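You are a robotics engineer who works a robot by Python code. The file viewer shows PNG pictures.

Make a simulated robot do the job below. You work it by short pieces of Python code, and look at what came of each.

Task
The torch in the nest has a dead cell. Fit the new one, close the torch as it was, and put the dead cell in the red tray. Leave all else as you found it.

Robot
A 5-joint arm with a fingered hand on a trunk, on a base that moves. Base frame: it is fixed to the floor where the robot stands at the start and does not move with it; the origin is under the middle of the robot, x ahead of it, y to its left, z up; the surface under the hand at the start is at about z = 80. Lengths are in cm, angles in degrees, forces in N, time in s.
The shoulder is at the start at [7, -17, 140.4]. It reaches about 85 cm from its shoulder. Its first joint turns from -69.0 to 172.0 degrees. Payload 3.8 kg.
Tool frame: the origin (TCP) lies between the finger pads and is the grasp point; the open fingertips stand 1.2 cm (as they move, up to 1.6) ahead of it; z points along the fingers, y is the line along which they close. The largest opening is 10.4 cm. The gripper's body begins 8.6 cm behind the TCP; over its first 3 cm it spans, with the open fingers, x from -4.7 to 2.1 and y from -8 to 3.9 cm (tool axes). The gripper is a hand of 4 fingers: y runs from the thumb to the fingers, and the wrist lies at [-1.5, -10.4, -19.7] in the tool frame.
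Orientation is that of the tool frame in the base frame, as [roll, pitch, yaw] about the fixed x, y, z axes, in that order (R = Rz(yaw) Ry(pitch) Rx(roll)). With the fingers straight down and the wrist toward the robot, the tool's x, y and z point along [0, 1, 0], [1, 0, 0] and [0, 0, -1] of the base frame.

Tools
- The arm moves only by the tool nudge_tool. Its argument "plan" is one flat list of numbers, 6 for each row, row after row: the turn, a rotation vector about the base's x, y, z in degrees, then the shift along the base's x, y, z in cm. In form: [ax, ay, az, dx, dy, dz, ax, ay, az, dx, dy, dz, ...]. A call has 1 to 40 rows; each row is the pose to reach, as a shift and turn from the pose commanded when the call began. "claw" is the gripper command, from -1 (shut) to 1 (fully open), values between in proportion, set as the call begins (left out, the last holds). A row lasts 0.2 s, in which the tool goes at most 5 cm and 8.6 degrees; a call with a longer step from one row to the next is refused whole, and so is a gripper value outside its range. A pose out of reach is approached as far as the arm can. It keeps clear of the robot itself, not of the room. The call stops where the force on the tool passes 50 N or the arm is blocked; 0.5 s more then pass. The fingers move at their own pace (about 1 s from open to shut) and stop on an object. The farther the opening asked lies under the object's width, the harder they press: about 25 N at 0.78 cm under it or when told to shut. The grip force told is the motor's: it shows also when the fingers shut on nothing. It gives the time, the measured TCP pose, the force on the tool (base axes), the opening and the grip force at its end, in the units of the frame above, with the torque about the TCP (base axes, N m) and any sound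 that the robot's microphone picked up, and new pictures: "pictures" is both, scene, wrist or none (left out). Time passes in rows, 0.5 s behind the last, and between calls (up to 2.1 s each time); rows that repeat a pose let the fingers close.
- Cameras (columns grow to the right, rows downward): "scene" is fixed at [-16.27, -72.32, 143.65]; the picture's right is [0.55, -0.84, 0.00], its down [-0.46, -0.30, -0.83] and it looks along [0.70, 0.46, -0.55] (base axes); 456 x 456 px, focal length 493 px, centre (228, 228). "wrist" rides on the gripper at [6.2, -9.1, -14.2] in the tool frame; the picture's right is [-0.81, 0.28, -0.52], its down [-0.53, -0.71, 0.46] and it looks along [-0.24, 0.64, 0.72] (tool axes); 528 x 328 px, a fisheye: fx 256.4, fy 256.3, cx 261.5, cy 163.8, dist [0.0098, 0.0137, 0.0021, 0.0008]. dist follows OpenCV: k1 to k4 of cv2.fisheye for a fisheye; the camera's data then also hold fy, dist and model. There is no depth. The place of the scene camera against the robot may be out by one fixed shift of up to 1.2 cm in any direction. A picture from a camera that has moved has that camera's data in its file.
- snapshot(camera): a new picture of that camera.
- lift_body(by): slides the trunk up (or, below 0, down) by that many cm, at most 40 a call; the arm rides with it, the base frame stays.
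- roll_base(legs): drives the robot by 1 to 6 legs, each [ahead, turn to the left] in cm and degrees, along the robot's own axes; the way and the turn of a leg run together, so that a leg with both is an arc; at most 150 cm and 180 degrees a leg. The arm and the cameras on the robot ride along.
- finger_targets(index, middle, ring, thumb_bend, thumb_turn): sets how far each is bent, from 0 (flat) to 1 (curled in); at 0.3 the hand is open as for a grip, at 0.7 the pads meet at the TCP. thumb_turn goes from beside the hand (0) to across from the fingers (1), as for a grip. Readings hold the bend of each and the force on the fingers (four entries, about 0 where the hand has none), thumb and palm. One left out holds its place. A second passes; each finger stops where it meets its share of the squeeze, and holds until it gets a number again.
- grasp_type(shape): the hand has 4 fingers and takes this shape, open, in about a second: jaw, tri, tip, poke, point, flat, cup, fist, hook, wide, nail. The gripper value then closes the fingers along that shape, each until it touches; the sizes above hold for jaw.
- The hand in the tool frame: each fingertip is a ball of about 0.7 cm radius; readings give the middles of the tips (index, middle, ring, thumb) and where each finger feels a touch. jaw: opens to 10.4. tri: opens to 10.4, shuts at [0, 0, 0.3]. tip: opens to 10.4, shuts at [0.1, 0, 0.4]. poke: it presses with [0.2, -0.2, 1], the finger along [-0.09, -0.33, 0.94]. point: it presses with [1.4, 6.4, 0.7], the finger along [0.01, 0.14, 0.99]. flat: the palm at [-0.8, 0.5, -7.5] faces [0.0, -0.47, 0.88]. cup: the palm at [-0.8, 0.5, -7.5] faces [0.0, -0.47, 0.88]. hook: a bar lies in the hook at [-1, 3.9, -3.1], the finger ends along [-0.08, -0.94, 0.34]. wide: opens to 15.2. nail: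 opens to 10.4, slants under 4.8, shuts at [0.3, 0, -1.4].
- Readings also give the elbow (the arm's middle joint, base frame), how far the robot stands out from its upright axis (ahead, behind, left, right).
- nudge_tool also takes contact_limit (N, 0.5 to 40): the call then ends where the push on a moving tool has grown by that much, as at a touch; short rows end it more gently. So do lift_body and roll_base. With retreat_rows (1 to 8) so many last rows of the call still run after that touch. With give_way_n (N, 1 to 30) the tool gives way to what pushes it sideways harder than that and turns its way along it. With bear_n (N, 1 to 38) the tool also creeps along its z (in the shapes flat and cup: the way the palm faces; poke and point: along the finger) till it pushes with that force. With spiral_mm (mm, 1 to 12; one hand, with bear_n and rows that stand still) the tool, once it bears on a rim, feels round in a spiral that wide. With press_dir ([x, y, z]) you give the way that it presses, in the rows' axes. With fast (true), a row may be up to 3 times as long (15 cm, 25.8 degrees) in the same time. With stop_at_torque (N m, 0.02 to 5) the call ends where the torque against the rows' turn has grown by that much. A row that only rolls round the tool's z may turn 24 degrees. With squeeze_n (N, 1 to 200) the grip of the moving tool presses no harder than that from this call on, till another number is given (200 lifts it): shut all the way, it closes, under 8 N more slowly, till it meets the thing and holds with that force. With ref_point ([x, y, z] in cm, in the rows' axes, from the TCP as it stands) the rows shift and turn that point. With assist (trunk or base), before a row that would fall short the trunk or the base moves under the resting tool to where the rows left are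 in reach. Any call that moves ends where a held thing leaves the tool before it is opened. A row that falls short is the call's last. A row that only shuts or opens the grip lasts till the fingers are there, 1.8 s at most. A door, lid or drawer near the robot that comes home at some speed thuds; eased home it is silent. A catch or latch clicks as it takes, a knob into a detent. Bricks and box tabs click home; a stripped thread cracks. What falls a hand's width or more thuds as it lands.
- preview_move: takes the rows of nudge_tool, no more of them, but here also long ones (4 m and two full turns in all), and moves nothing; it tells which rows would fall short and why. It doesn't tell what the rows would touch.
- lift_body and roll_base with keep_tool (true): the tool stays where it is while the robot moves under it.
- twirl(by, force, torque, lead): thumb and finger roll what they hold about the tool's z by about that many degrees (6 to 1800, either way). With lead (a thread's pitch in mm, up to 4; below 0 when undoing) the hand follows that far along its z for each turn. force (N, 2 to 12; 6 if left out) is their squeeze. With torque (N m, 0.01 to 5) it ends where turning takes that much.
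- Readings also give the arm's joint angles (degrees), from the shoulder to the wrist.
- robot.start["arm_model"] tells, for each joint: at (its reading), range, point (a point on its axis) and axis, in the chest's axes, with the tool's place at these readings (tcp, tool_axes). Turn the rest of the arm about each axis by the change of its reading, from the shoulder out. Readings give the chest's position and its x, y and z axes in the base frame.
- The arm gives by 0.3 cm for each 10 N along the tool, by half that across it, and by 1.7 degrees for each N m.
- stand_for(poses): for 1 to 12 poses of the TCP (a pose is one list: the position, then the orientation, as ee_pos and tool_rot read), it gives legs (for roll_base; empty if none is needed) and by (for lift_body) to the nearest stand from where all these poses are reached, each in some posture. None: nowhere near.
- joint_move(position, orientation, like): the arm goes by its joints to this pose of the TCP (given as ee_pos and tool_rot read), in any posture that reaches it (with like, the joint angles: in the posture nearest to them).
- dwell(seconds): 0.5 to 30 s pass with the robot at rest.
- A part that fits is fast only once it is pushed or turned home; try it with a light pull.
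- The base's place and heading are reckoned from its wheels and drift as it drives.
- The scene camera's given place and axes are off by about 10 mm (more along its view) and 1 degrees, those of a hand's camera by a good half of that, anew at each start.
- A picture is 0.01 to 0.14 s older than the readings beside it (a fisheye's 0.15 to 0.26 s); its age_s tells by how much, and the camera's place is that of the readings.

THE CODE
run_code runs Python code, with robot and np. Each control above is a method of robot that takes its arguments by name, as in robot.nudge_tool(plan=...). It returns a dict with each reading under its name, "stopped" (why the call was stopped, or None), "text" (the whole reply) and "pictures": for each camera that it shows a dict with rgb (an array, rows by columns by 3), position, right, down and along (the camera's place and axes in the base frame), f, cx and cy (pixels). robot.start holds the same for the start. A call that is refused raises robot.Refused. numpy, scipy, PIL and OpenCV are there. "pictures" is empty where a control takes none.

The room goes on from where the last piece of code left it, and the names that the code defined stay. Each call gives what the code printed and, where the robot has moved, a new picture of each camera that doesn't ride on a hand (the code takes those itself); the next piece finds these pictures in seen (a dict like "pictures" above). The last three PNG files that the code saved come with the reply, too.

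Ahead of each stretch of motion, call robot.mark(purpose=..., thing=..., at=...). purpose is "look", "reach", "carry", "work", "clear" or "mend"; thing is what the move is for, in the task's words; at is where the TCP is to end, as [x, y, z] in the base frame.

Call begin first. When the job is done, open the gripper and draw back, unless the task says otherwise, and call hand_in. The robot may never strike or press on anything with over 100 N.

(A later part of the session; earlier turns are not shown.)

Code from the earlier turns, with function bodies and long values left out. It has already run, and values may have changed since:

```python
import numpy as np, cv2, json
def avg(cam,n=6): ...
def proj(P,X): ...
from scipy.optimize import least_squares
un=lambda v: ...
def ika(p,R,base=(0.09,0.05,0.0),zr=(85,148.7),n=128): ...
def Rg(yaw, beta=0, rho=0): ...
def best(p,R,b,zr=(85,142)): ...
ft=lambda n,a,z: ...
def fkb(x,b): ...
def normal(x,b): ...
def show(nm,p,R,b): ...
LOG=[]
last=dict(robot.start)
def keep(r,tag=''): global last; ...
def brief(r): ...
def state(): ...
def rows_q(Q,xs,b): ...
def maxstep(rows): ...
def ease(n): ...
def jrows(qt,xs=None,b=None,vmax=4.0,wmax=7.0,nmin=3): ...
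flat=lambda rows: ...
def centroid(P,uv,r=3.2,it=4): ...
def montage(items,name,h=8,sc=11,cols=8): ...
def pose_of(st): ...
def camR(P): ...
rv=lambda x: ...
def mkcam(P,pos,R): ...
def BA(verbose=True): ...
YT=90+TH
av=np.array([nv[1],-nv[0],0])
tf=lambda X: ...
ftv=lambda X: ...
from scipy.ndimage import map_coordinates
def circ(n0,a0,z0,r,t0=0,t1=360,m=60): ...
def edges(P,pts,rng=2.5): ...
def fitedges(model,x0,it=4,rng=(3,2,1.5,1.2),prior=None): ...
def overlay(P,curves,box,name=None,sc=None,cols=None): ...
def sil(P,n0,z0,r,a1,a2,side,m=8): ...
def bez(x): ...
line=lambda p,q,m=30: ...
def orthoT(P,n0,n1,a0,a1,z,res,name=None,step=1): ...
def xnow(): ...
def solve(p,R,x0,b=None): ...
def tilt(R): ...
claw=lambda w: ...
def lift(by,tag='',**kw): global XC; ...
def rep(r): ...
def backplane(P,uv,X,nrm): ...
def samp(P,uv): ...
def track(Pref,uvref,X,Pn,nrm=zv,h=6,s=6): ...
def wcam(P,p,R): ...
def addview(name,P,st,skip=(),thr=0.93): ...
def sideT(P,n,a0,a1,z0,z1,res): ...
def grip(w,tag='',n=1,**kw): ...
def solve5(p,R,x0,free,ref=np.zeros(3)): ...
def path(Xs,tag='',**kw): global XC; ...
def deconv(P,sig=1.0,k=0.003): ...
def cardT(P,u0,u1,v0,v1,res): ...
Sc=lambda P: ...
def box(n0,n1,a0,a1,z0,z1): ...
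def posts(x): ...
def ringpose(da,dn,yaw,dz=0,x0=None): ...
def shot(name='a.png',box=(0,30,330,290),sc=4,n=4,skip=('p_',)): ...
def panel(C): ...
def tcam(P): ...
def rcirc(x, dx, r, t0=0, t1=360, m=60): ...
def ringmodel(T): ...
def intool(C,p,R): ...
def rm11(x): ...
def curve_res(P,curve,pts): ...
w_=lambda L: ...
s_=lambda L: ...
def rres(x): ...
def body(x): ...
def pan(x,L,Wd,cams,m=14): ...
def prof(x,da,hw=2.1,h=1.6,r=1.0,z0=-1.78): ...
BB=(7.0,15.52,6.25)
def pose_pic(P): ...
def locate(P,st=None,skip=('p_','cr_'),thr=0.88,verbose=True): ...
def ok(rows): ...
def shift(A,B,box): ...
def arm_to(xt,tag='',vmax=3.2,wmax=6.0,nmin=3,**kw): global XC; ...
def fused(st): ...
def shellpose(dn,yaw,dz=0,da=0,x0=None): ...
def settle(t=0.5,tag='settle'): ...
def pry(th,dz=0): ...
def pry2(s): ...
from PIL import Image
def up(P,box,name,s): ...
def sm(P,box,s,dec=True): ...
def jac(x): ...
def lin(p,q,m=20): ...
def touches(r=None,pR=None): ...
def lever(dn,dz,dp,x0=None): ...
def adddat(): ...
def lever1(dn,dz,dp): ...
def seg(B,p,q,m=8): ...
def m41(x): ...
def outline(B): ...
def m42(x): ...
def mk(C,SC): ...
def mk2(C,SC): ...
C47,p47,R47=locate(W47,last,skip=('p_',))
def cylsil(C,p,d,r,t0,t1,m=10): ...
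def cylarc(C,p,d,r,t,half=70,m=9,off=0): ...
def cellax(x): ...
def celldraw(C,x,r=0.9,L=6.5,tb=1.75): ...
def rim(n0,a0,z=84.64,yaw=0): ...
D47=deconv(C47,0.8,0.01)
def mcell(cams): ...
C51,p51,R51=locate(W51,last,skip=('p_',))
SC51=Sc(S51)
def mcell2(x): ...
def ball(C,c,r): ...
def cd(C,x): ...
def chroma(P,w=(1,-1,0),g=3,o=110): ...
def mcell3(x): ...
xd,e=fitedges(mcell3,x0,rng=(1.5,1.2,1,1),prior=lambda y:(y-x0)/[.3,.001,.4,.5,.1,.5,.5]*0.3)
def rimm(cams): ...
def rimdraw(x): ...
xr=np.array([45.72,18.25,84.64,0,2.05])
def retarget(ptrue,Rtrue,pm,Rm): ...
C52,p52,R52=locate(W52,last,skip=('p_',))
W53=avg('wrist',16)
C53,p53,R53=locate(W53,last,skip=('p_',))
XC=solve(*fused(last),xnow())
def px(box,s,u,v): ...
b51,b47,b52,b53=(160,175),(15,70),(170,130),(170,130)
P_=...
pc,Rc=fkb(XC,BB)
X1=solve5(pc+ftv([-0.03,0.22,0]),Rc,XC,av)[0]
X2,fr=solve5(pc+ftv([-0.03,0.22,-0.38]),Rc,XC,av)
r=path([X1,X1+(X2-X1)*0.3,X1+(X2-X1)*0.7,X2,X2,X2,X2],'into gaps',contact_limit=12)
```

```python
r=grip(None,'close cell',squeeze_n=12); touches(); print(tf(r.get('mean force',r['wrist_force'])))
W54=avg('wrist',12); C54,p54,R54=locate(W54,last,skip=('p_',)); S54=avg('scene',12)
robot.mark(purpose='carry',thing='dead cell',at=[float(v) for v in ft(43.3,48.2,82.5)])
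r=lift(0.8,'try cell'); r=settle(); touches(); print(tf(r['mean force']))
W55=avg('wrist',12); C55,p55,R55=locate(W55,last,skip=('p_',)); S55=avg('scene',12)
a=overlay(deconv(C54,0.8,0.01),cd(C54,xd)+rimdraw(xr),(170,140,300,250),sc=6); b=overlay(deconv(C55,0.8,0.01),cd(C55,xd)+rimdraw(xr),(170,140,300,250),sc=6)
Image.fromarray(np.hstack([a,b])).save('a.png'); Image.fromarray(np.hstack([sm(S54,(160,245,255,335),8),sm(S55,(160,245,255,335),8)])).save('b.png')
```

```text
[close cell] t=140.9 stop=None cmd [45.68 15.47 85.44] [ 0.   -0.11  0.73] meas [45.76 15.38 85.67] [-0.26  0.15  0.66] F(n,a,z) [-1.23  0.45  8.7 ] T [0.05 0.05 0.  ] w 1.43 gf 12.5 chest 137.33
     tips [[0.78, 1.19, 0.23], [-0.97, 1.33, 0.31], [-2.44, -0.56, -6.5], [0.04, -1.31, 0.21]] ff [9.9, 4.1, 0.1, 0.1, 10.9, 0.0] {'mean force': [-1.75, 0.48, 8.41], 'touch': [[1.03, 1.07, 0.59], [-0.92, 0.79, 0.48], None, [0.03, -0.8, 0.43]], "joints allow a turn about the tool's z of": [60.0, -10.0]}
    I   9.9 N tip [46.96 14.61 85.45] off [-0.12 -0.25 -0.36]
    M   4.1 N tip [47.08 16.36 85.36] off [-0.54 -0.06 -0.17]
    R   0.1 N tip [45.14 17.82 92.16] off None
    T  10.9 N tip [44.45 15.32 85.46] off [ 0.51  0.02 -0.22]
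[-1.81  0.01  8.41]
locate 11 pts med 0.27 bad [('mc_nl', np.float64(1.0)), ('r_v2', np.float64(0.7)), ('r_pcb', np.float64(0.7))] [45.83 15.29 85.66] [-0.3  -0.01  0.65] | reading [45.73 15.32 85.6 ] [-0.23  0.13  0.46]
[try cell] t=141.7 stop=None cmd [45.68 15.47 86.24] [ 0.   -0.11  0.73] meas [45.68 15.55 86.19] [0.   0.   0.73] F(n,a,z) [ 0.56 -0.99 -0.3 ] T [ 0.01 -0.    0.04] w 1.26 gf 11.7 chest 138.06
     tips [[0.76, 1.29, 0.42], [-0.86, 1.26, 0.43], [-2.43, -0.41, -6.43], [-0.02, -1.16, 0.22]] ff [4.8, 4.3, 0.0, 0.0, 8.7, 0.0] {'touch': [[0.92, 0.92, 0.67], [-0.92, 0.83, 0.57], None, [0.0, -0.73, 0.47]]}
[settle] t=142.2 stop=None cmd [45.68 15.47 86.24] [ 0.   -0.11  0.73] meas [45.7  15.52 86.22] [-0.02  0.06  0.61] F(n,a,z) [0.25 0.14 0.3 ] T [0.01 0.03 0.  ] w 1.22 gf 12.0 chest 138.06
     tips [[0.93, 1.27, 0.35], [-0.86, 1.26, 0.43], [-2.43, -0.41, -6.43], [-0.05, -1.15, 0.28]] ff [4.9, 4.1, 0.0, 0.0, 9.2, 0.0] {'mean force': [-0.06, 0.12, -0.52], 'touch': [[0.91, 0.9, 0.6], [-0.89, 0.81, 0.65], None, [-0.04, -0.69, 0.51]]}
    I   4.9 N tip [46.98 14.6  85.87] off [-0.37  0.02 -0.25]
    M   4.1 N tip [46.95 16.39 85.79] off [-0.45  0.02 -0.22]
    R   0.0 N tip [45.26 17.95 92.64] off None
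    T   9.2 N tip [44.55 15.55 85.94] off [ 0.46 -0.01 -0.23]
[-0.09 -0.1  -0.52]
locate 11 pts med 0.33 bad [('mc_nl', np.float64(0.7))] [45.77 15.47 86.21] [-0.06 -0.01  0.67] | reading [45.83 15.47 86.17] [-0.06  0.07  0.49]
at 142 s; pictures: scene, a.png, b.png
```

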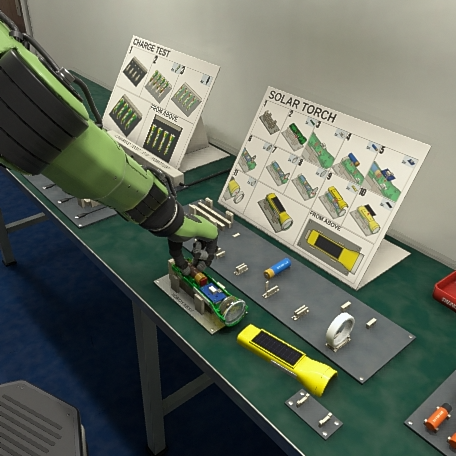

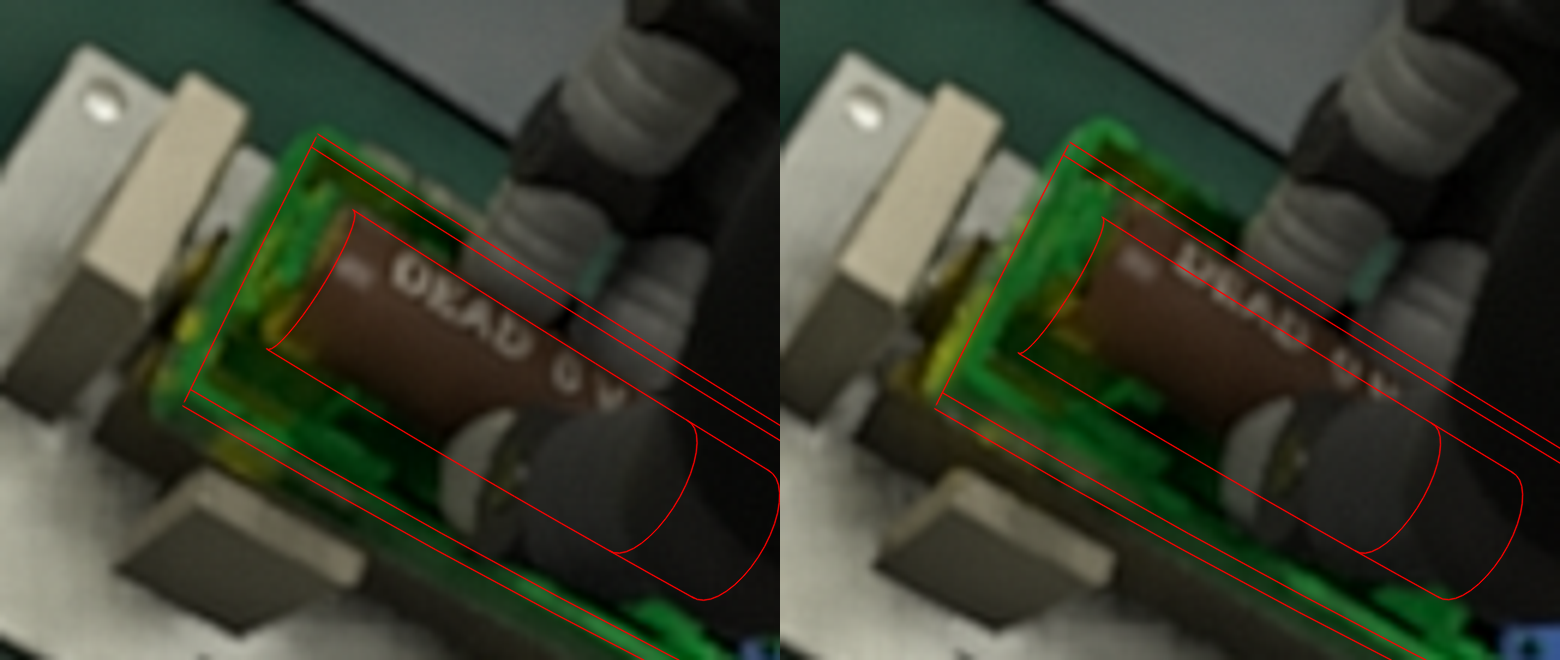

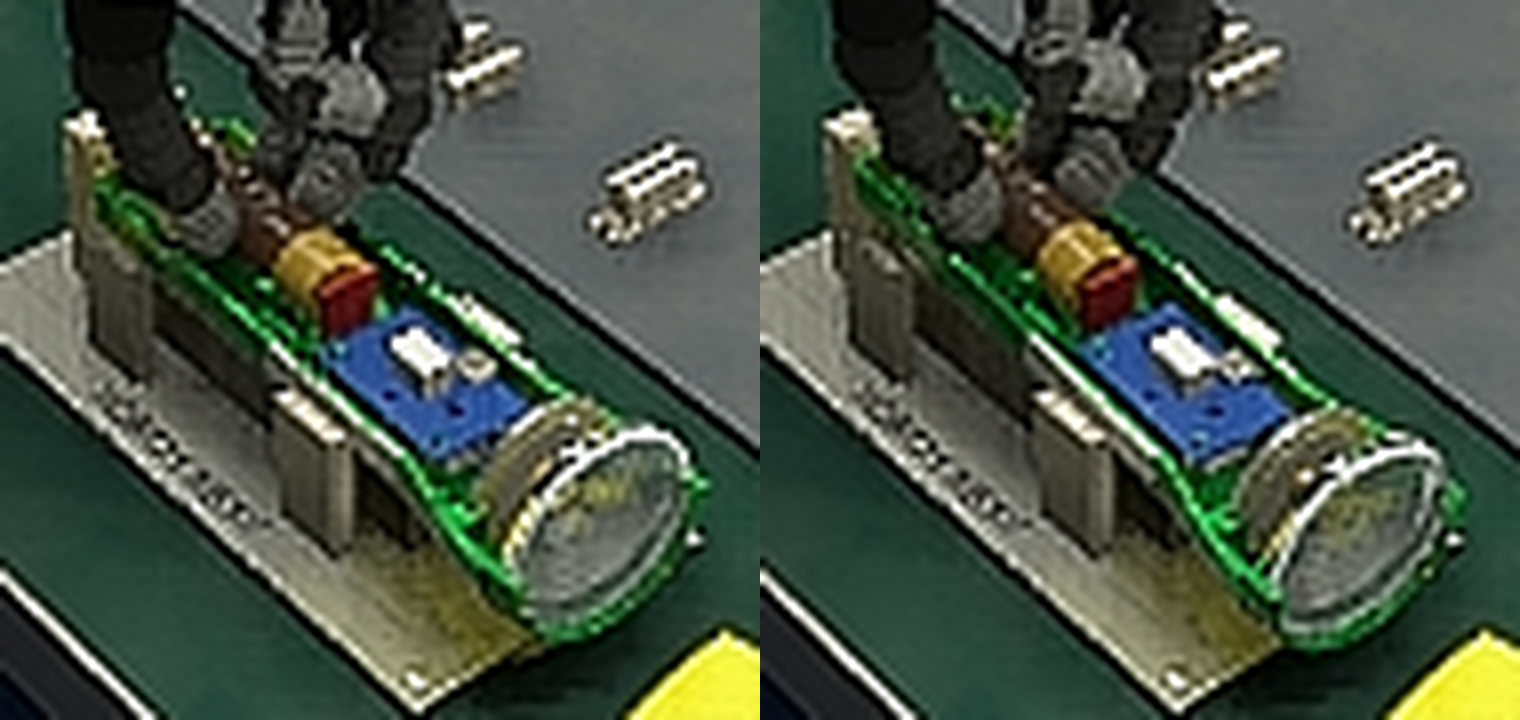

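```python
robot.mark(purpose='mend',thing='dead cell',at=[float(v) for v in ft(45.7,15.5,85.75)])
W55b=W55
r=lift(-0.5,'tail back down'); touches()
for i in (34,35,36,37,38,41,42,44): print(i,LOG[i][0],LOG[i][1]['shape'],LOG[i][1]['bend'],LOG[i][1]['fingertips'])
print('ring path')
for t,r_ in LOG:
    if r_['bend'][2]>0.66: print(t,r_['bend'][2],r_['fingertips'][2],r_['fingertips'][1] if r_['bend'][1]>0.7 else '',end=' | ')
print()
for be in(-8,0,8,15,22): show('b%d'%be,ft(45.75,16.6,85.7),Rg(YT,be),BB)
```

```text
[tail back down] t=142.8 stop=None cmd [45.68 15.47 85.74] [ 0.   -0.11  0.73] meas [45.64 15.54 85.78] [-0.33  0.06  0.64] F(n,a,z) [0.11 0.39 2.1 ] T [-0.03 -0.04  0.02] w 1.21 gf 12.2 chest 138.07
     tips [[0.93, 1.27, 0.35], [-0.86, 1.26, 0.43], [-2.43, -0.41, -6.43], [-0.05, -1.15, 0.28]] ff [4.6, 5.4, 0.1, 0.0, 10.3, 0.0] {'touch': [[0.79, 0.83, 0.56], [-0.98, 0.82, 0.67], None, [0.03, -0.85, 0.53]]}
    I   4.6 N tip [46.92 14.62 85.44] off [-0.44  0.13 -0.21]
    M   5.4 N tip [46.89 16.41 85.36] off [-0.44  0.11 -0.24]
    R   0.1 N tip [45.16 17.97 92.2 ] off None
    T  10.3 N tip [44.49 15.57 85.49] off [ 0.3  -0.08 -0.25]
34 open tri [0.46, 0.46, 0.95, 0.46, 1.0] [[0.89, 3.76, 0.45], [-0.75, 3.8, 0.39], [-2.51, -0.75, -5.58], [0.02, -3.86, 0.32]]
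35 up tri [0.46, 0.46, 0.95, 0.46, 1.0] [[0.89, 3.76, 0.45], [-0.75, 3.8, 0.39], [-2.51, -0.75, -5.58], [0.02, -3.86, 0.32]]
36 ring out fingers [0.46, 0.46, 0.89, 0.46, 1.0] [[0.89, 3.76, 0.45], [-0.75, 3.8, 0.39], [-2.75, -0.68, -4.6], [0.02, -3.86, 0.32]]
37 tilt fingers [0.46, 0.46, 0.48, 0.46, 1.0] [[0.89, 3.76, 0.45], [-0.75, 3.8, 0.39], [-2.67, 3.74, -0.4], [0.02, -3.86, 0.32]]
38 down to pry fingers [0.46, 0.46, 0.3, 0.45, 1.0] [[0.89, 3.76, 0.45], [-0.75, 3.8, 0.39], [-2.79, 5.92, -0.04], [0.02, -3.86, 0.32]]
41 ease fingers [0.47, 0.48, 0.3, 0.48, 0.99] [[0.66, 3.61, 0.47], [-1.14, 3.49, 0.37], [-2.79, 5.92, -0.04], [0.06, -3.49, 0.3]]
42 roll fingers [0.48, 0.48, 0.3, 0.49, 0.99] [[0.66, 3.63, 0.35], [-1.14, 3.49, 0.37], [-2.79, 5.92, -0.04], [0.16, -3.36, 0.22]]
44 settle fingers [0.48, 0.48, 0.3, 0.49, 0.99] [[0.66, 3.63, 0.35], [-1.14, 3.49, 0.37], [-2.79, 5.92, -0.04], [0.16, -3.36, 0.22]]
ring path
tip 0.92 [-2.56, -0.64, -5.07] [-0.95, -0.33, -4.46] | over bezel 0.95 [-2.48, -0.67, -5.47] [-0.93, -0.41, -4.65] | down to bezel 0.95 [-2.48, -0.67, -5.47] [-0.93, -0.41, -4.65] | close bezel 0.96 [-2.49, -0.68, -5.73] [-0.98, -0.39, -4.99] | pull 1.0 [-2.5, -0.52, -6.52] [-0.89, -0.17, -5.92] | lean 1.0 [-2.5, -0.52, -6.52] [-0.89, -0.17, -5.92] | lean2 1.0 [-2.5, -0.52, -6.52] [-0.89, -0.17, -5.92] | pull2 1.0 [-2.5, -0.52, -6.52] [-0.89, -0.17, -5.92] | pull3 1.0 [-2.5, -0.52, -6.52] [-0.89, -0.17, -5.92] | draw off 1.0 [-2.5, -0.52, -6.52] [-0.89, -0.17, -5.92] | over cradle 1.0 [-2.5, -0.52, -6.52] [-0.89, -0.17, -5.92] | down 1.0 [-2.5, -0.52, -6.52] [-0.89, -0.17, -5.92] | align 1.0 [-2.5, -0.52, -6.52] [-0.89, -0.17, -5.92] | seat 1.0 [-2.5, -0.52, -6.52] [-0.89, -0.17, -5.92] | seat 1.0 [-2.5, -0.52, -6.52] [-0.89, -0.17, -5.92] | release ring 0.95 [-2.45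, -0.7, -5.61] [-0.96, -0.42, -4.69] | rise 0.95 [-2.45, -0.7, -5.61] [-0.96, -0.42, -4.69] | tri 0.95 [-2.45, -0.7, -5.61]  | over shell 0.95 [-2.54, -0.76, -5.41]  | over shell 0.95 [-2.54, -0.76, -5.41]  | down to shell 0.95 [-2.54, -0.76, -5.41]  | close shell 1.0 [-2.48, -0.56, -6.38]  | try lift 1.0 [-2.58, -0.55, -6.42]  | back down 1.0 [-2.58, -0.55, -6.42]  | lean shell 1.0 [-2.5, -0.49, -6.61]  | try lift 2 1.0 [-2.5, -0.49, -6.61]  | back down 1.0 [-2.5, -0.49, -6.61]  | lean more 1.0 [-2.5, -0.49, -6.61]  | try lift 3 1.0 [-2.5, -0.49, -6.61]  | back down 1.0 [-2.5, -0.49, -6.61]  | unlean 1.0 [-2.5, -0.49, -6.61]  | open 0.95 [-2.51, -0.75, -5.58]  | up 0.95 [-2.51, -0.75, -5.58]  | ring out 0.89 [-2.75, -0.68, -4.6]  | tri 0.92 [-2.49, -0.76, -4.99]  | over dead cell 0.95 [-2.53, -0.74, -5.48]  | centre 0.95 [-2.53, -0.74, -5.48]  | down to cell 0.95 [-2.53, -0.74, -5.48]  | settle 0.95 [-2.53, -0.74, -5.48]  | onto cell 0.95 [-2.53, -0.74, -5.48]  | into gaps 1.0 [-2.52, -0.76, -6.24]  | close cell 1.0 [-2.44, -0.56, -6.5]  | try cell 1.0 [-2.43, -0.41, -6.43]  | settle 1.0 [-2.43, -0.41, -6.43]  | tail back down 1.0 [-2.43, -0.41, -6.43]  | 
    b-8 [-45.  59. 105. -38.  70. 138.] m21 N(n,a,z) [-0.92  0.25  0.29] M [-4. 49.  1.]
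    b0 [-48.  63. 102. -26.  80. 138.] m18 N(n,a,z) [-0.75  0.31  0.59] M [ 2. 32. -0.]
    b8 [-49.  64.  97. -14.  86. 138.] m17 N(n,a,z) [-0.66  0.24  0.71] M [ 1. 24. -4.]
    b15 [-50.  64.  92.  -4.  91. 138.] m16 N(n,a,z) [-0.62  0.17  0.77] M [-2. 20. -6.]
    b22 [-49.  64.  87.   6.  95. 138.] m17 N(n,a,z) [-0.58  0.1   0.81] M [-4. 16. -9.]
at 143 s; pictures: scene
```

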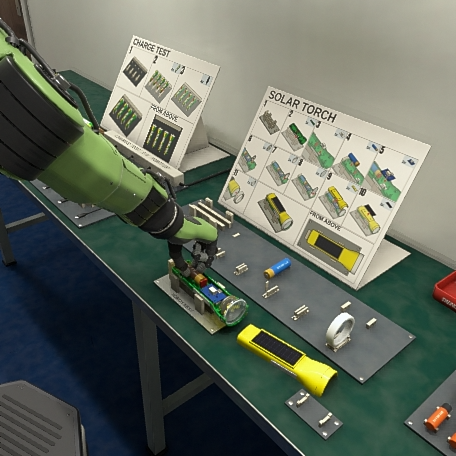

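```python
print(xnow(),XC)
r=grip(1.6,'let go'); touches()
XC=solve(*fused(last),xnow()); print(XC)
XE=solve(ft(45.72,16.42,85.6),Rg(YT-0.5,12),XC); print(XE)
r=lift(XE[5]+2.0-XC[5],'up')
r=keep(robot.grasp_type(shape='tip'),'tip'); rep(r)
r=arm_to(XE,'pitch',claw=claw(1.5))
W56=avg('wrist',16); C56,p56,R56=locate(W56,last,skip=('p_',)); S56=avg('scene',16); SC56=Sc(S56); touches(pR=(p56,R56))
overlay(deconv(C56,0.8,0.01),cd(C56,xd)+rimdraw(xr),(160,130,340,270),'a.png',sc=8)
overlay(deconv(SC56,0.6,0.02),cd(SC56,xd)+rimdraw(xr),(160,230,240,310),'b.png',sc=15);
```

```text
[-47.4   61.6  103.7  -29.    79.   138.07] [-48.34  63.4  104.79 -29.84  80.9  137.51]
[let go] t=143.4 stop=None cmd [45.68 15.47 85.74] [ 0.   -0.11  0.73] meas [45.67 15.55 85.8 ] [-0.34 -0.02  0.61] F(n,a,z) [-0.19  0.05  1.6 ] T [-0.    0.03  0.01] w 1.53 gf 0.1 chest 138.07
     tips [[0.85, 1.41, 0.36], [-0.89, 1.5, 0.4], [-2.43, -0.41, -6.43], [0.0, -1.38, 0.3]] ff [2.1, 0.3, 0.1, 0.0, 0.6, 0.0] {'mean force': [-0.32, 0.24, 1.74], 'touch': [[1.02, 1.33, 0.8], None, None, [-0.01, -0.85, 0.53]], "joints allow a turn about the tool's z of": [60.0, -10.0]}
    I   2.1 N tip [47.09 14.72 85.45] off [-0.08 -0.17 -0.44]
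    M   0.3 N tip [47.16 16.46 85.41] off None
    R   0.1 N tip [45.2  17.97 92.23] off None
    T   0.6 N tip [44.29 15.54 85.49] off [ 0.53  0.02 -0.23]
[-47.51  61.89 103.81 -29.04  79.22 138.02]
[-49.48  64.04  94.52  -9.31  88.84 138.33]
[up] t=144.4 stop=None cmd [45.67 15.55 88.12] [-0.34 -0.02  0.61] meas [45.75 15.44 88.  ] [-0.29  0.01  0.72] F(n,a,z) [-0.06  0.54  0.3 ] T [0.03 0.   0.01] w 1.69 gf 0.1 chest 140.04
     tips [[0.85, 1.51, 0.44], [-0.89, 1.5, 0.4], [-2.52, -0.74, -5.85], [-0.03, -1.58, 0.34]] ff [0.0, 0.1, 0.0, 0.1, 0.0, 0.0] {}
[tip] t=145.3 stop=None cmd [45.67 15.55 88.12] [-0.34 -0.02  0.61] meas [45.76 15.41 88.04] [-0.3  -0.02  0.69] F(n,a,z) [0.16 0.58 0.6 ] T [-0.01  0.   -0.01] w 9.03 gf 0.0 chest 140.04
     tips [[0.11, 5.72, 0.25], [-0.88, -0.43, -4.39], [-2.48, -0.69, -5.61], [0.04, -5.89, 0.3]] ff [0.0, 0.0, 0.0, 0.0, 0.0, 0.0] {}
[pitch] t=147.0 stop=None cmd [45.72 16.42 87.6 ] [-0.05 12.    0.5 ] meas [45.7  16.35 87.44] [ 0.18 12.17  0.53] F(n,a,z) [-0.97 -0.87  0.2 ] T [ 0.01 -0.01  0.03] w 2.18 gf 0.7 chest 140.04
     tips [[-0.01, 1.71, 0.33], [-0.93, -0.31, -4.71], [-2.48, -0.69, -5.61], [-0.05, -1.89, 0.34]] ff [0.0, 0.0, 0.0, 0.1, 0.0, 0.1] {"joints allow a turn about the tool's z of": [10.0, 0.0]}
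locate 13 pts med 0.25 bad [('m_fl', np.float64(1.9)), ('n_nl', np.float64(0.8))] [45.84 16.27 87.49] [ 0.17 12.06  0.64] | reading [45.79 16.26 87.45] [ 0.23 12.18  0.41]
    I   0.0 N tip [47.55 16.23 87.16] off None
    M   0.0 N tip [45.53 18.16 91.9 ] off None
    R   0.0 N tip [45.13 19.86 92.46] off None
    T   0.0 N tip [43.95 16.23 87.15] off None
at 147 s; pictures: scene, a.png, b.png
```

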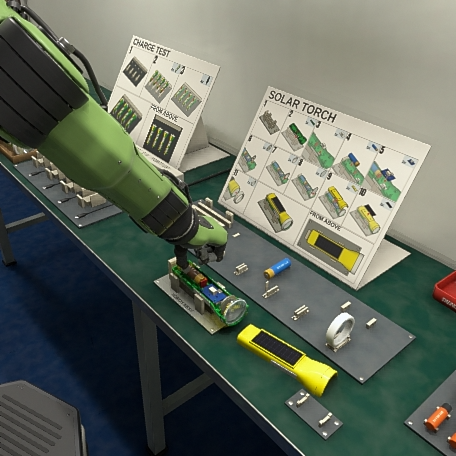

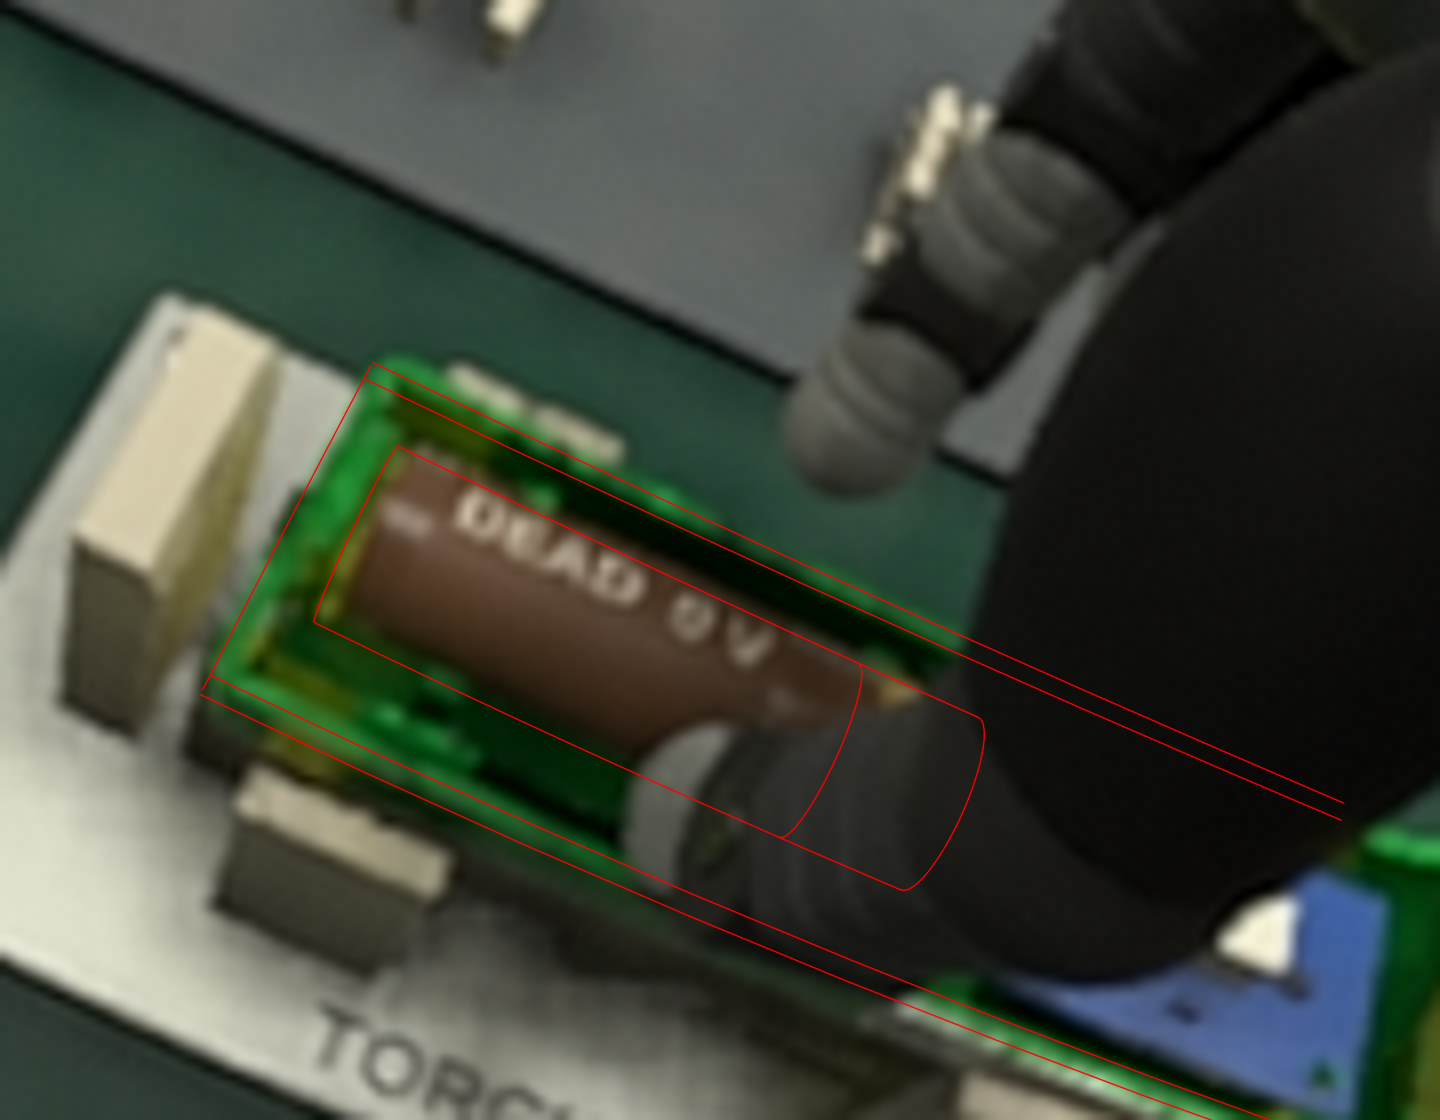

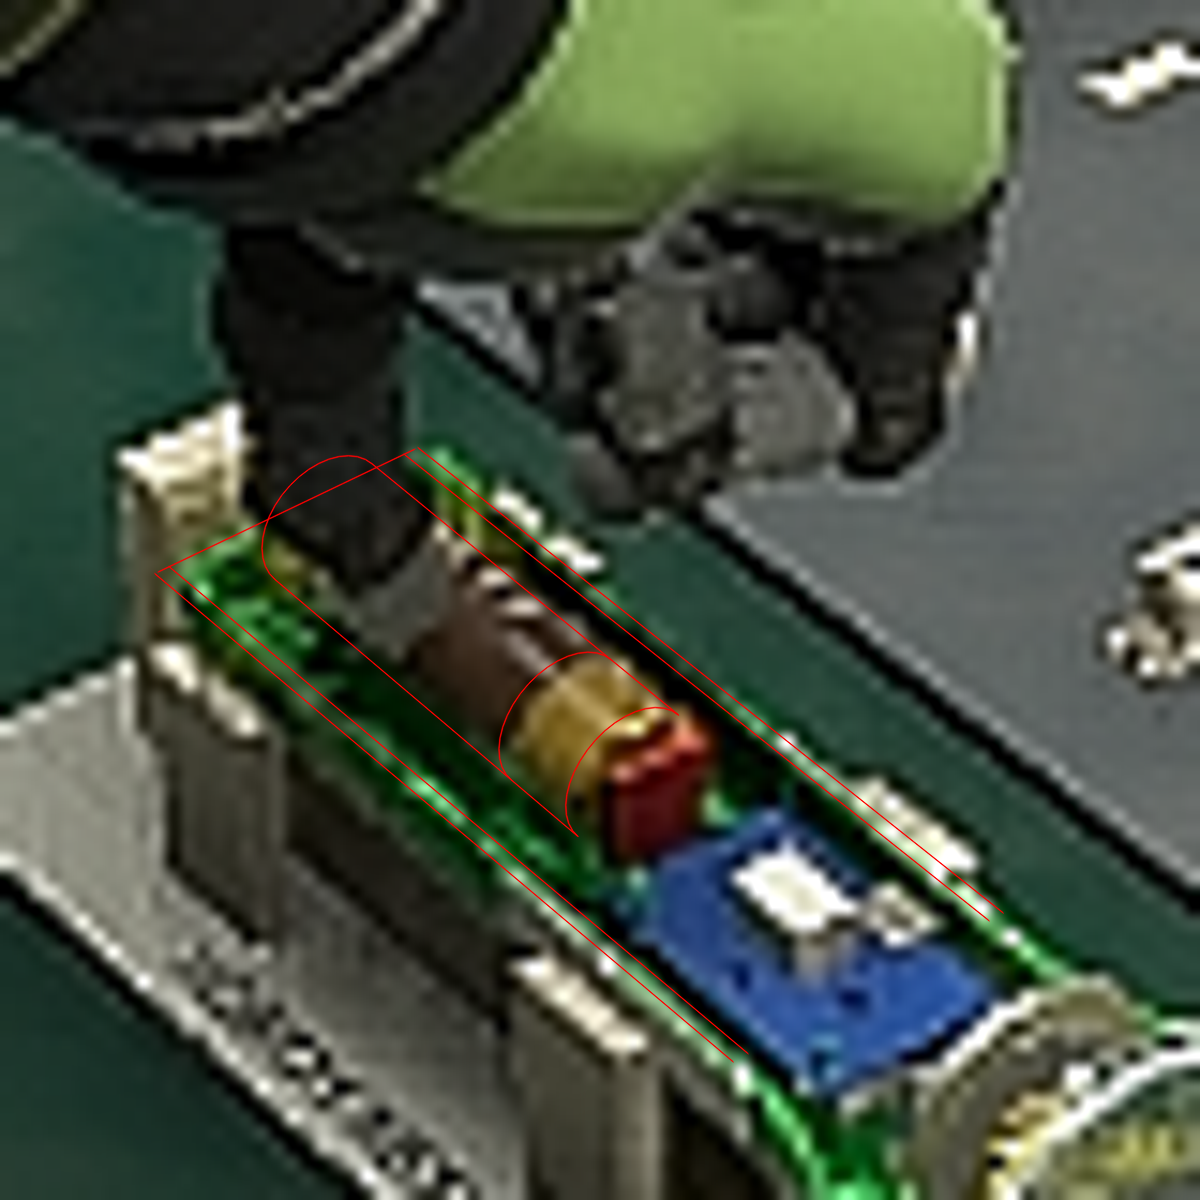

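```python
def shiftfit(Ca,Cb,pts,x0=(0,0.2,0),fix_z=True,pr=None):
    """pts: world points on the thing as in view Ca; finds its shift (n,a,yaw) in view Cb by colour matching"""
    ua=proj(Ca,pts); A=np.stack([map_coordinates(Ca['f32'][:,:,c],[ua[:,1]-.5,ua[:,0]-.5],order=1) for c in range(3)],1); c0=pts.mean(0)
    def res(x):
        q=(pts-c0)@rv(np.array([0,0,x[2]])).T+c0+ftv([x[0],x[1],0]); ub=proj(Cb,q)
        Bv=np.stack([map_coordinates(Cb['f32'][:,:,c],[ub[:,1]-.5,ub[:,0]-.5],order=3,prefilter=False) for c in range(3)],1)
        return np.r_[((A-A.mean(0))/A.std()-(Bv-Bv.mean(0))/Bv.std()).ravel(),x[2]*0.5]
    s=least_squares(res,x0,diff_step=None,x_scale=[.1,.1,.5],loss='soft_l1',f_scale=0.3); return s.x,np.sqrt(np.mean(s.fun**2))
g=lambda n0,n1,a0,a1,z,st=0.1:np.array([ft(n,a,z) for n in np.arange(n0,n1,st) for a in np.arange(a0,a1,st)])
print('scene PCB',shiftfit(SC51,SC56,g(44.0,47.3,19.3,23.8,84.6)))
print('wrist text',shiftfit(C51,C56,g(45.3,46.1,12.8,16.4,85.65,0.05)),shiftfit(C52,C56,g(45.3,46.1,12.8,14.9,85.65,0.05)))
orthoT(deconv(C56,0.8,0.01),43,48.5,10.5,20,84.8,130,'a.png');
```

```text
scene PCB (array([ 0.  ,  0.22, -0.01]), np.float64(0.24789627164494446))
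wrist text (array([0.  , 0.18, 0.17]), np.float64(1.0450712800887652)) (array([0.05, 0.19, 0.  ]), np.float64(0.7996577126934309))
at 147 s; pictures: a.png
```

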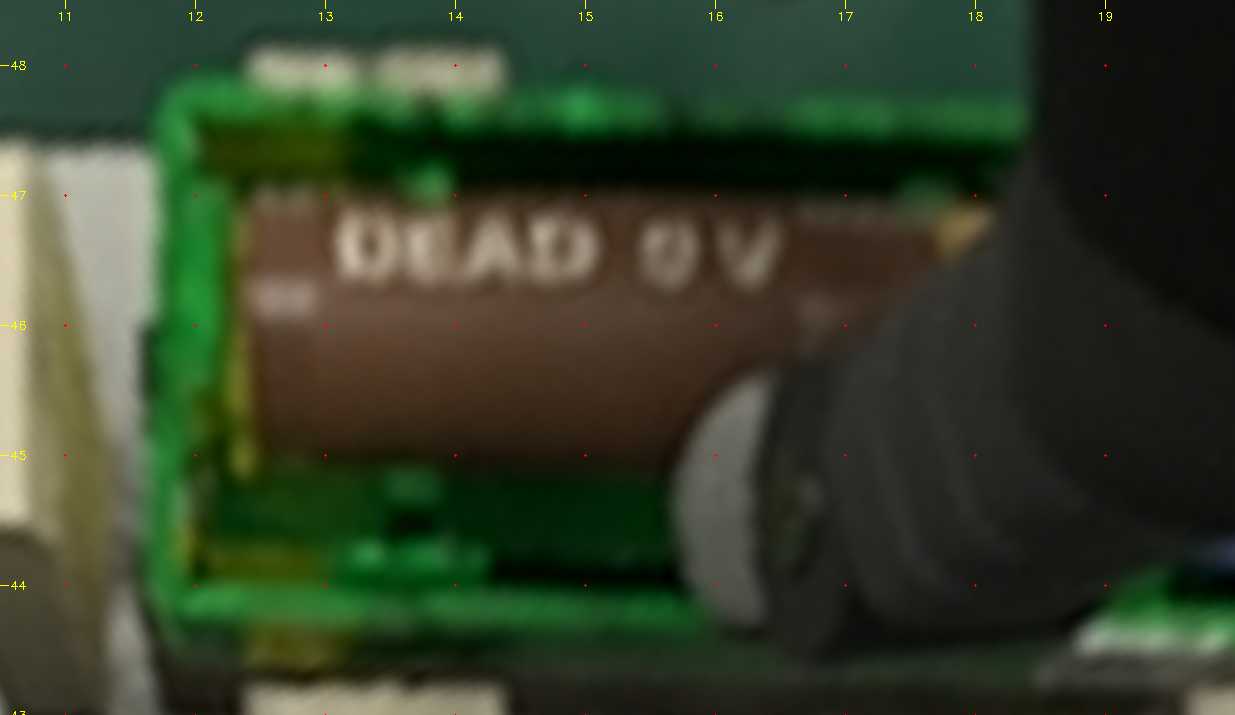

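```python
xd2=xd.copy(); xd2[1]+=0.22; xr2=xr.copy(); xr2[1]=18.3
robot.mark(purpose='reach',thing='dead cell',at=[float(v) for v in ft(45.8,16.78,85.6)])
pc,Rc=fkb(XC,BB)
X1,fr=solve5(pc+ftv([0,0.48,0]),Rc,XC,av); print(fr)
r=arm_to(X1,'shift'); touches()
r=lift(-2.1,'onto cell',contact_limit=6.0); touches()
XC=solve(*fused(last),xnow()) if r['stopped'] else XC
W57=avg('wrist',16); C57,p57,R57=locate(W57,last,skip=('p_',))
overlay(deconv(C57,0.8,0.01),cd(C57,xd2)+rimdraw(xr2),(160,130,340,270),'a.png',sc=8);
```

```text
-0.26102938942077436
[shift] t=148.0 stop=None cmd [45.72 16.9  87.6 ] [ 0.21 12.    0.53] meas [45.73 16.86 87.43] [ 0.34 12.26  0.59] F(n,a,z) [ 0.76 -0.63  0.6 ] T [-0.05  0.01  0.  ] w 1.5 gf 0.1 chest 140.04
     tips [[0.13, 1.38, 0.45], [-0.93, -0.31, -4.71], [-2.53, -0.69, -5.48], [0.0, -1.52, 0.26]] ff [0.0, 0.0, 0.0, 0.1, 0.0, 0.0] {"joints allow a turn about the tool's z of": [10.0, -10.0]}
    I   0.0 N tip [47.11 16.65 87.01] off None
    M   0.0 N tip [45.44 18.76 91.84] off None
    R   0.0 N tip [45.04 20.49 92.25] off None
    T   0.0 N tip [44.21 16.79 87.19] off None
[onto cell] t=150.3 stop=the force on the tool changed by as much as was asked; the commanded pose is now the measured one cmd [45.72 16.9  87.6 ] [ 0.21 12.    0.53] meas [45.77 16.83 85.58] [ 0.13 12.2   0.57] F(n,a,z) [0.23 1.18 4.1 ] T [ 0.03 -0.02  0.01] w 1.49 gf 0.1 chest 138.29
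     tips [[-0.06, 1.36, 0.45], [-0.93, -0.31, -4.71], [-2.53, -0.69, -5.48], [0.03, -1.6, 0.3]] ff [0.3, 0.0, 0.0, 0.0, 5.8, 0.0] {'touch': [[-0.02, 0.99, 0.68], None, None, [0.21, -1.53, 0.83]]}
    I   0.3 N tip [47.13 16.8  85.12] off [-0.37 -0.09 -0.22]
    M   0.0 N tip [45.46 18.73 89.98] off None
    R   0.0 N tip [45.06 20.45 90.4 ] off None
    T   5.8 N tip [44.17 16.72 85.29] off [ 0.07 -0.29 -0.48]
locate 13 pts med 0.28 bad [('m_fl', np.float64(2.7))] [45.78 16.77 85.6 ] [ 0.07 12.09  0.72] | reading [45.8  16.73 85.61] [ 0.1  12.15  0.54]
at 150 s; pictures: scene, a.png
```

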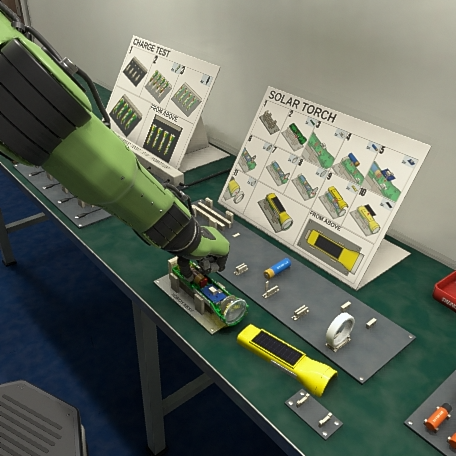

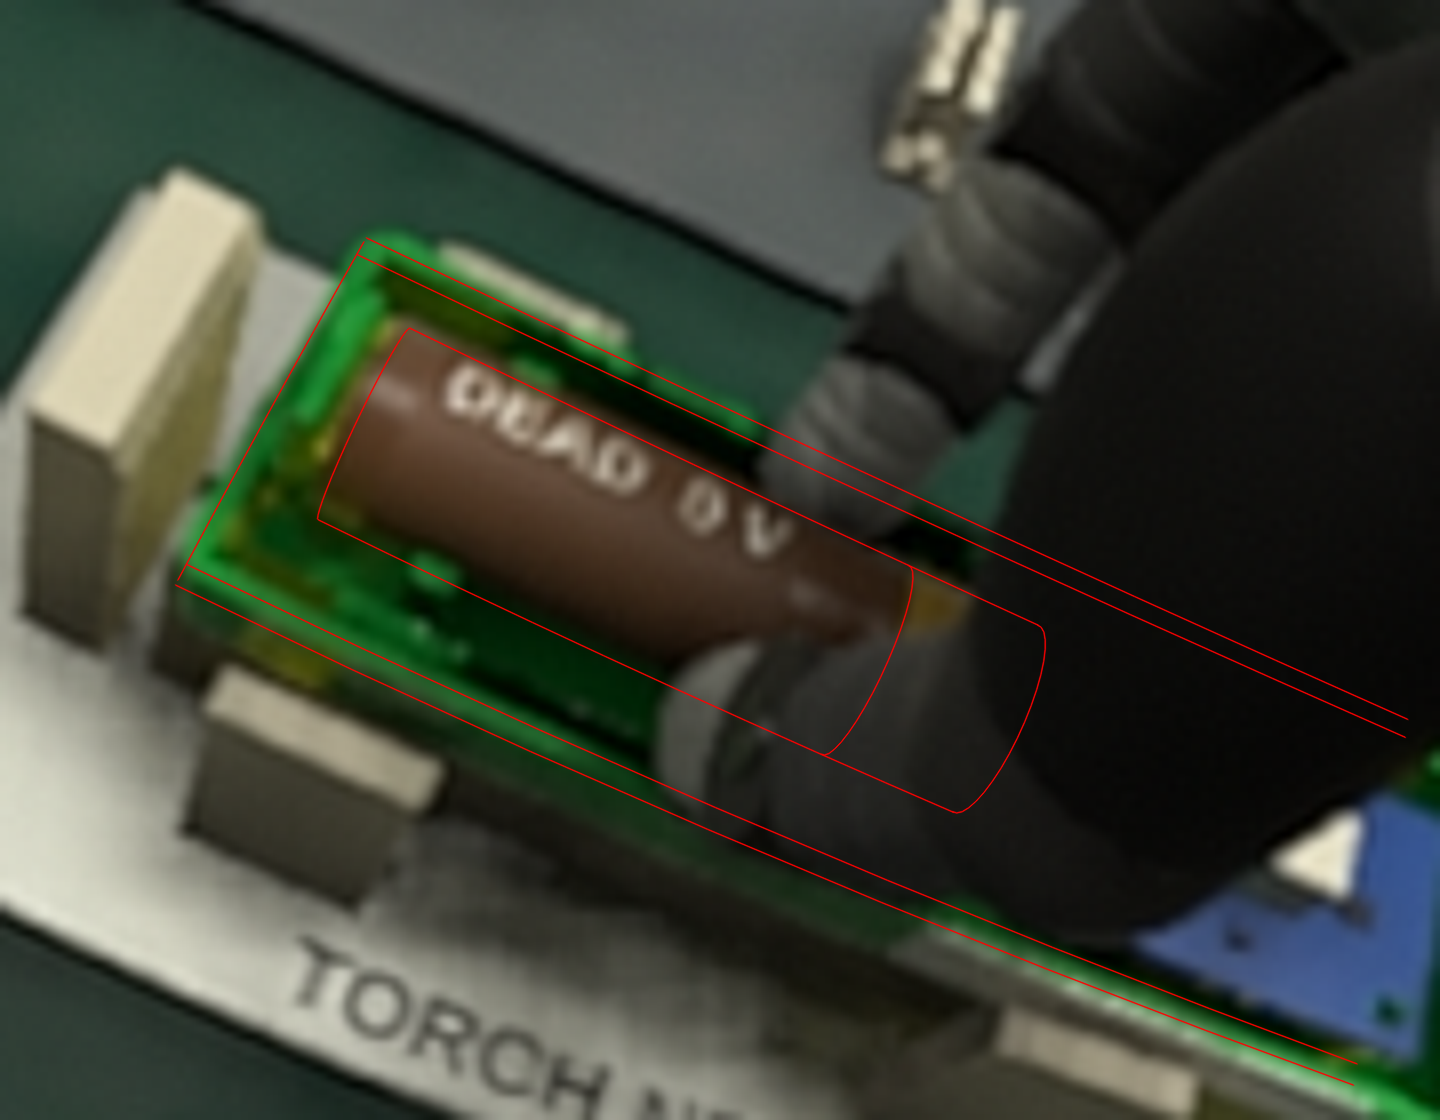

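```python
r=grip(None,'pinch cell',squeeze_n=20); touches(); print(tf(r.get('mean force',r['wrist_force'])))
robot.mark(purpose='work',thing='dead cell',at=[float(v) for v in ft(45.8,16.78,85.9)])
r=keep(robot.finger_targets(ring=0.76),'ring down'); rep(r); touches(); print(r['bend'])
```

```text
[pinch cell] t=151.0 stop=None cmd [45.77 16.83 85.58] [ 0.13 12.2   0.57] meas [45.75 16.83 85.55] [ 0.12 12.17  0.53] F(n,a,z) [-1.12  0.83  2.8 ] T [ 0.06 -0.02 -0.04] w 1.36 gf 20.0 chest 138.29
     tips [[0.09, 1.19, 0.36], [-0.9, -0.34, -4.92], [-2.42, -0.65, -5.82], [-0.03, -1.39, 0.33]] ff [12.8, 0.0, 0.0, 0.0, 13.9, 0.1] {'mean force': [0.02, -0.58, 2.91], 'touch': [[0.07, 0.84, 0.46], None, None, [0.0, -0.88, 0.38]], "joints allow a turn about the tool's z of": [10.0, 0.0]}
    I  12.8 N tip [46.94 16.68 85.21] off [-0.35 -0.   -0.1 ]
    M   0.0 N tip [45.4  18.75 90.17] off None
    R   0.0 N tip [45.08 20.42 90.73] off None
    T  13.9 N tip [44.35 16.78 85.23] off [ 0.51 -0.04 -0.04]
[0.18 0.55 2.91]
[ring down] t=151.9 stop=None cmd [45.77 16.83 85.58] [ 0.13 12.2   0.57] meas [45.74 16.82 85.57] [ 0.12 12.17  0.58] F(n,a,z) [-1.1  -0.21  3.2 ] T [ 0.01 -0.01 -0.04] w 1.01 gf 17.7 chest 138.29
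     tips [[0.13, 1.28, 0.29], [-0.92, -0.33, -5.15], [-2.48, -0.73, -4.52], [-0.01, -1.3, 0.34]] ff [16.7, 0.1, 0.0, 0.0, 19.4, 0.0] {'mean force': [-1.36, -0.01, 3.81], 'touch': [[0.0, 0.86, 0.5], None, None, [0.0, -0.92, 0.42]]}
    I  16.7 N tip [47.02 16.65 85.31] off [-0.42  0.08 -0.23]
    M   0.1 N tip [45.4  18.81 90.41] off None
    R   0.0 N tip [44.99 20.19 89.47] off None
    T  19.4 N tip [44.44 16.75 85.24] off [ 0.38 -0.02 -0.08]
[0.66, 0.96, 0.89, 0.65, 1.0]
at 152 s; pictures: scene
```

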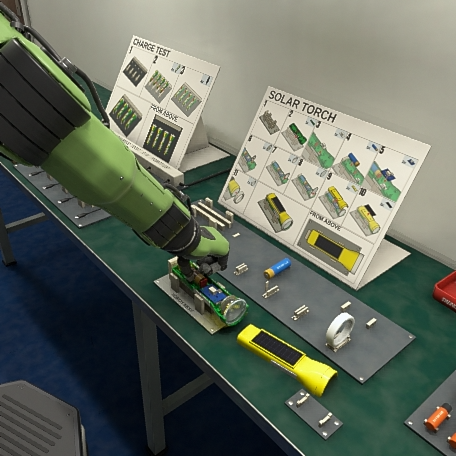

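```python
r=settle(2.0,'ring arrives'); touches(); print(r['bend'],tf(r['mean force']))
S58=avg('scene',12); Image.fromarray(sm(S58,(165,240,245,320),14)).save('b.png')
```

```text
[ring arrives] t=153.9 stop=None cmd [45.77 16.83 85.58] [ 0.13 12.2   0.57] meas [45.74 16.82 85.57] [ 0.12 12.17  0.58] F(n,a,z) [-2.12  0.59  3.4 ] T [ 0.02  0.02 -0.05] w 1.01 gf 17.9 chest 138.29
     tips [[0.13, 1.28, 0.29], [-0.92, -0.33, -5.15], [-2.58, -0.8, -4.53], [-0.01, -1.3, 0.34]] ff [16.8, 0.0, 0.1, 0.1, 19.5, 0.0] {'mean force': [-1.58, 0.15, 4.23], 'touch': [[0.02, 0.8, 0.46], None, None, [0.0, -0.88, 0.45]]}
    I  16.8 N tip [47.02 16.65 85.31] off [-0.48  0.07 -0.19]
    M   0.0 N tip [45.41 18.81 90.41] off None
    R   0.1 N tip [44.92 20.29 89.45] off None
    T  19.5 N tip [44.44 16.75 85.24] off [ 0.42 -0.03 -0.11]
[0.66, 0.96, 0.89, 0.65, 1.0] [-1.56  0.28  4.23]
at 154 s; pictures: scene, b.png
```

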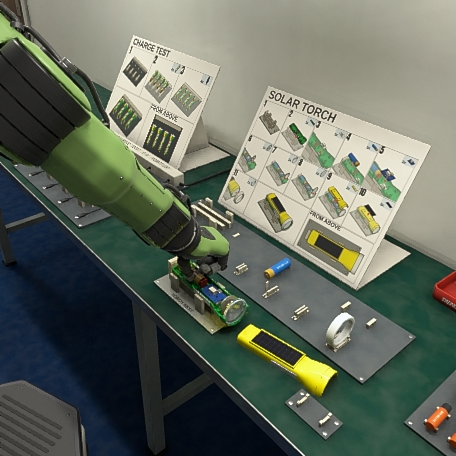

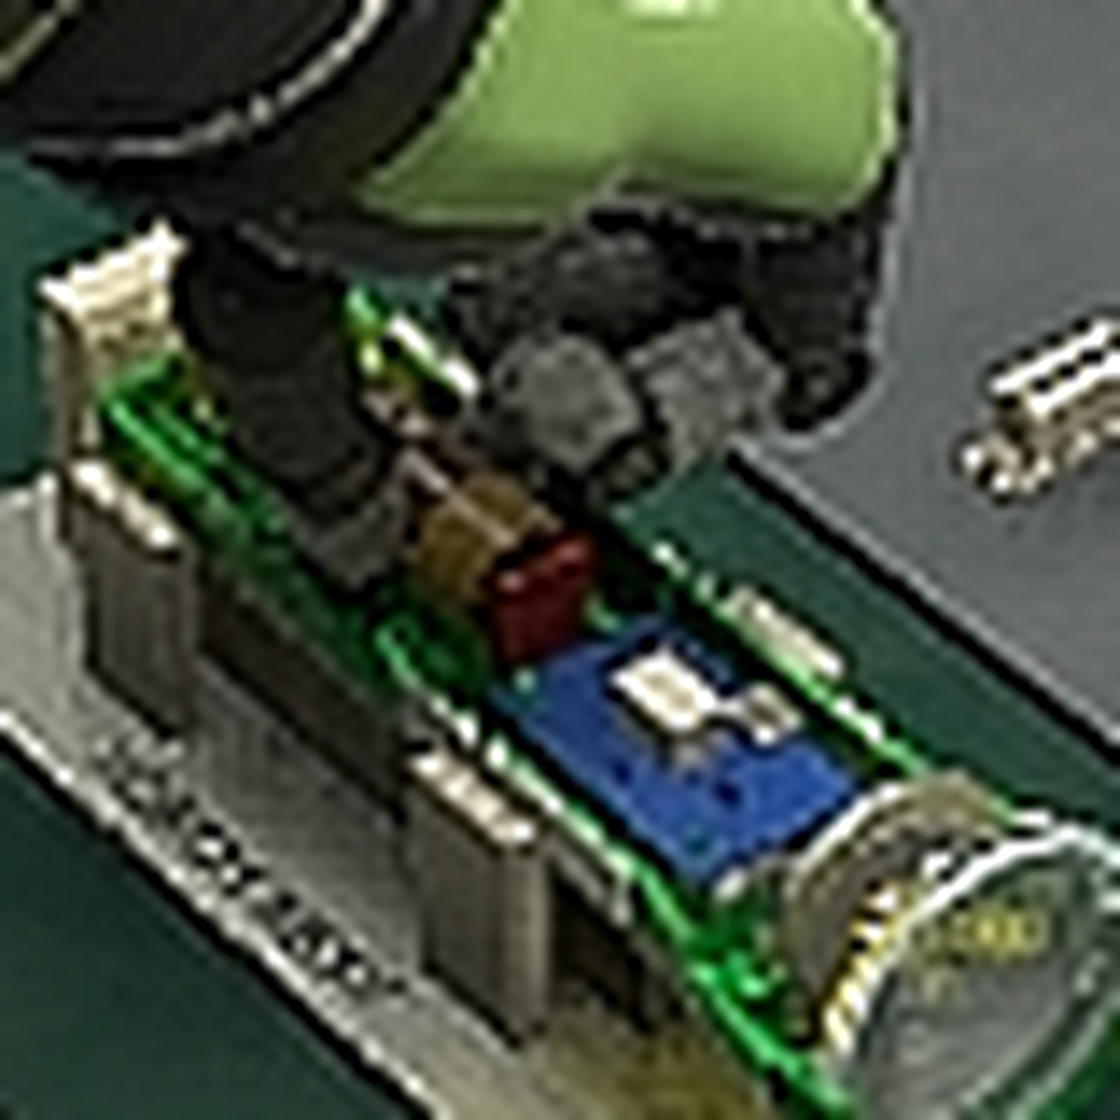

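```python
print(LOG[-2][1]['text'][:200])
r=keep(robot.finger_targets(ring=0.72),'ring down'); rep(r); touches(); print(r['bend']); print(r['text'][:120])
```

```text
t: 151.9
ee_pos: [39.53, -28.49, 85.56]
tool_rot: [-179.9, -12.2, 73.8]
wrist_force: [-1.0, 0.5, 3.2]
mean force: [-1.36, -0.01, 3.81]
torque: [0.01, 0.01, -0.04]
grip_width: 1.01
grip_force: 17.7
sha
[ring down] t=154.8 stop=None cmd [45.77 16.83 85.58] [ 0.13 12.2   0.57] meas [45.74 16.82 85.57] [ 0.12 12.17  0.58] F(n,a,z) [-0.89  0.15  3.8 ] T [0.03 0.   0.  ] w 1.01 gf 17.8 chest 138.29
     tips [[0.13, 1.28, 0.29], [-0.92, -0.33, -5.15], [-2.43, -0.68, -3.62], [-0.01, -1.3, 0.34]] ff [16.7, 0.1, 0.0, 0.1, 19.3, 0.0] {'mean force': [-1.51, 0.09, 3.78], 'touch': [[-0.03, 0.88, 0.5], None, None, [0.01, -0.88, 0.45]]}
    I  16.7 N tip [47.02 16.65 85.31] off [-0.4   0.11 -0.24]
    M   0.1 N tip [45.41 18.81 90.41] off None
    R   0.0 N tip [45.04 19.95 88.6 ] off None
    T  19.3 N tip [44.44 16.75 85.24] off [ 0.42 -0.04 -0.1 ]
[0.66, 0.96, 0.85, 0.65, 1.0]
t: 154.8
ee_pos: [39.54, -28.49, 85.56]
tool_rot: [-179.9, -12.2, 73.8]
wrist_force: [-0.9, 0.1, 3.8]
mean force: [-1.51
at 155 s; pictures: scene
```

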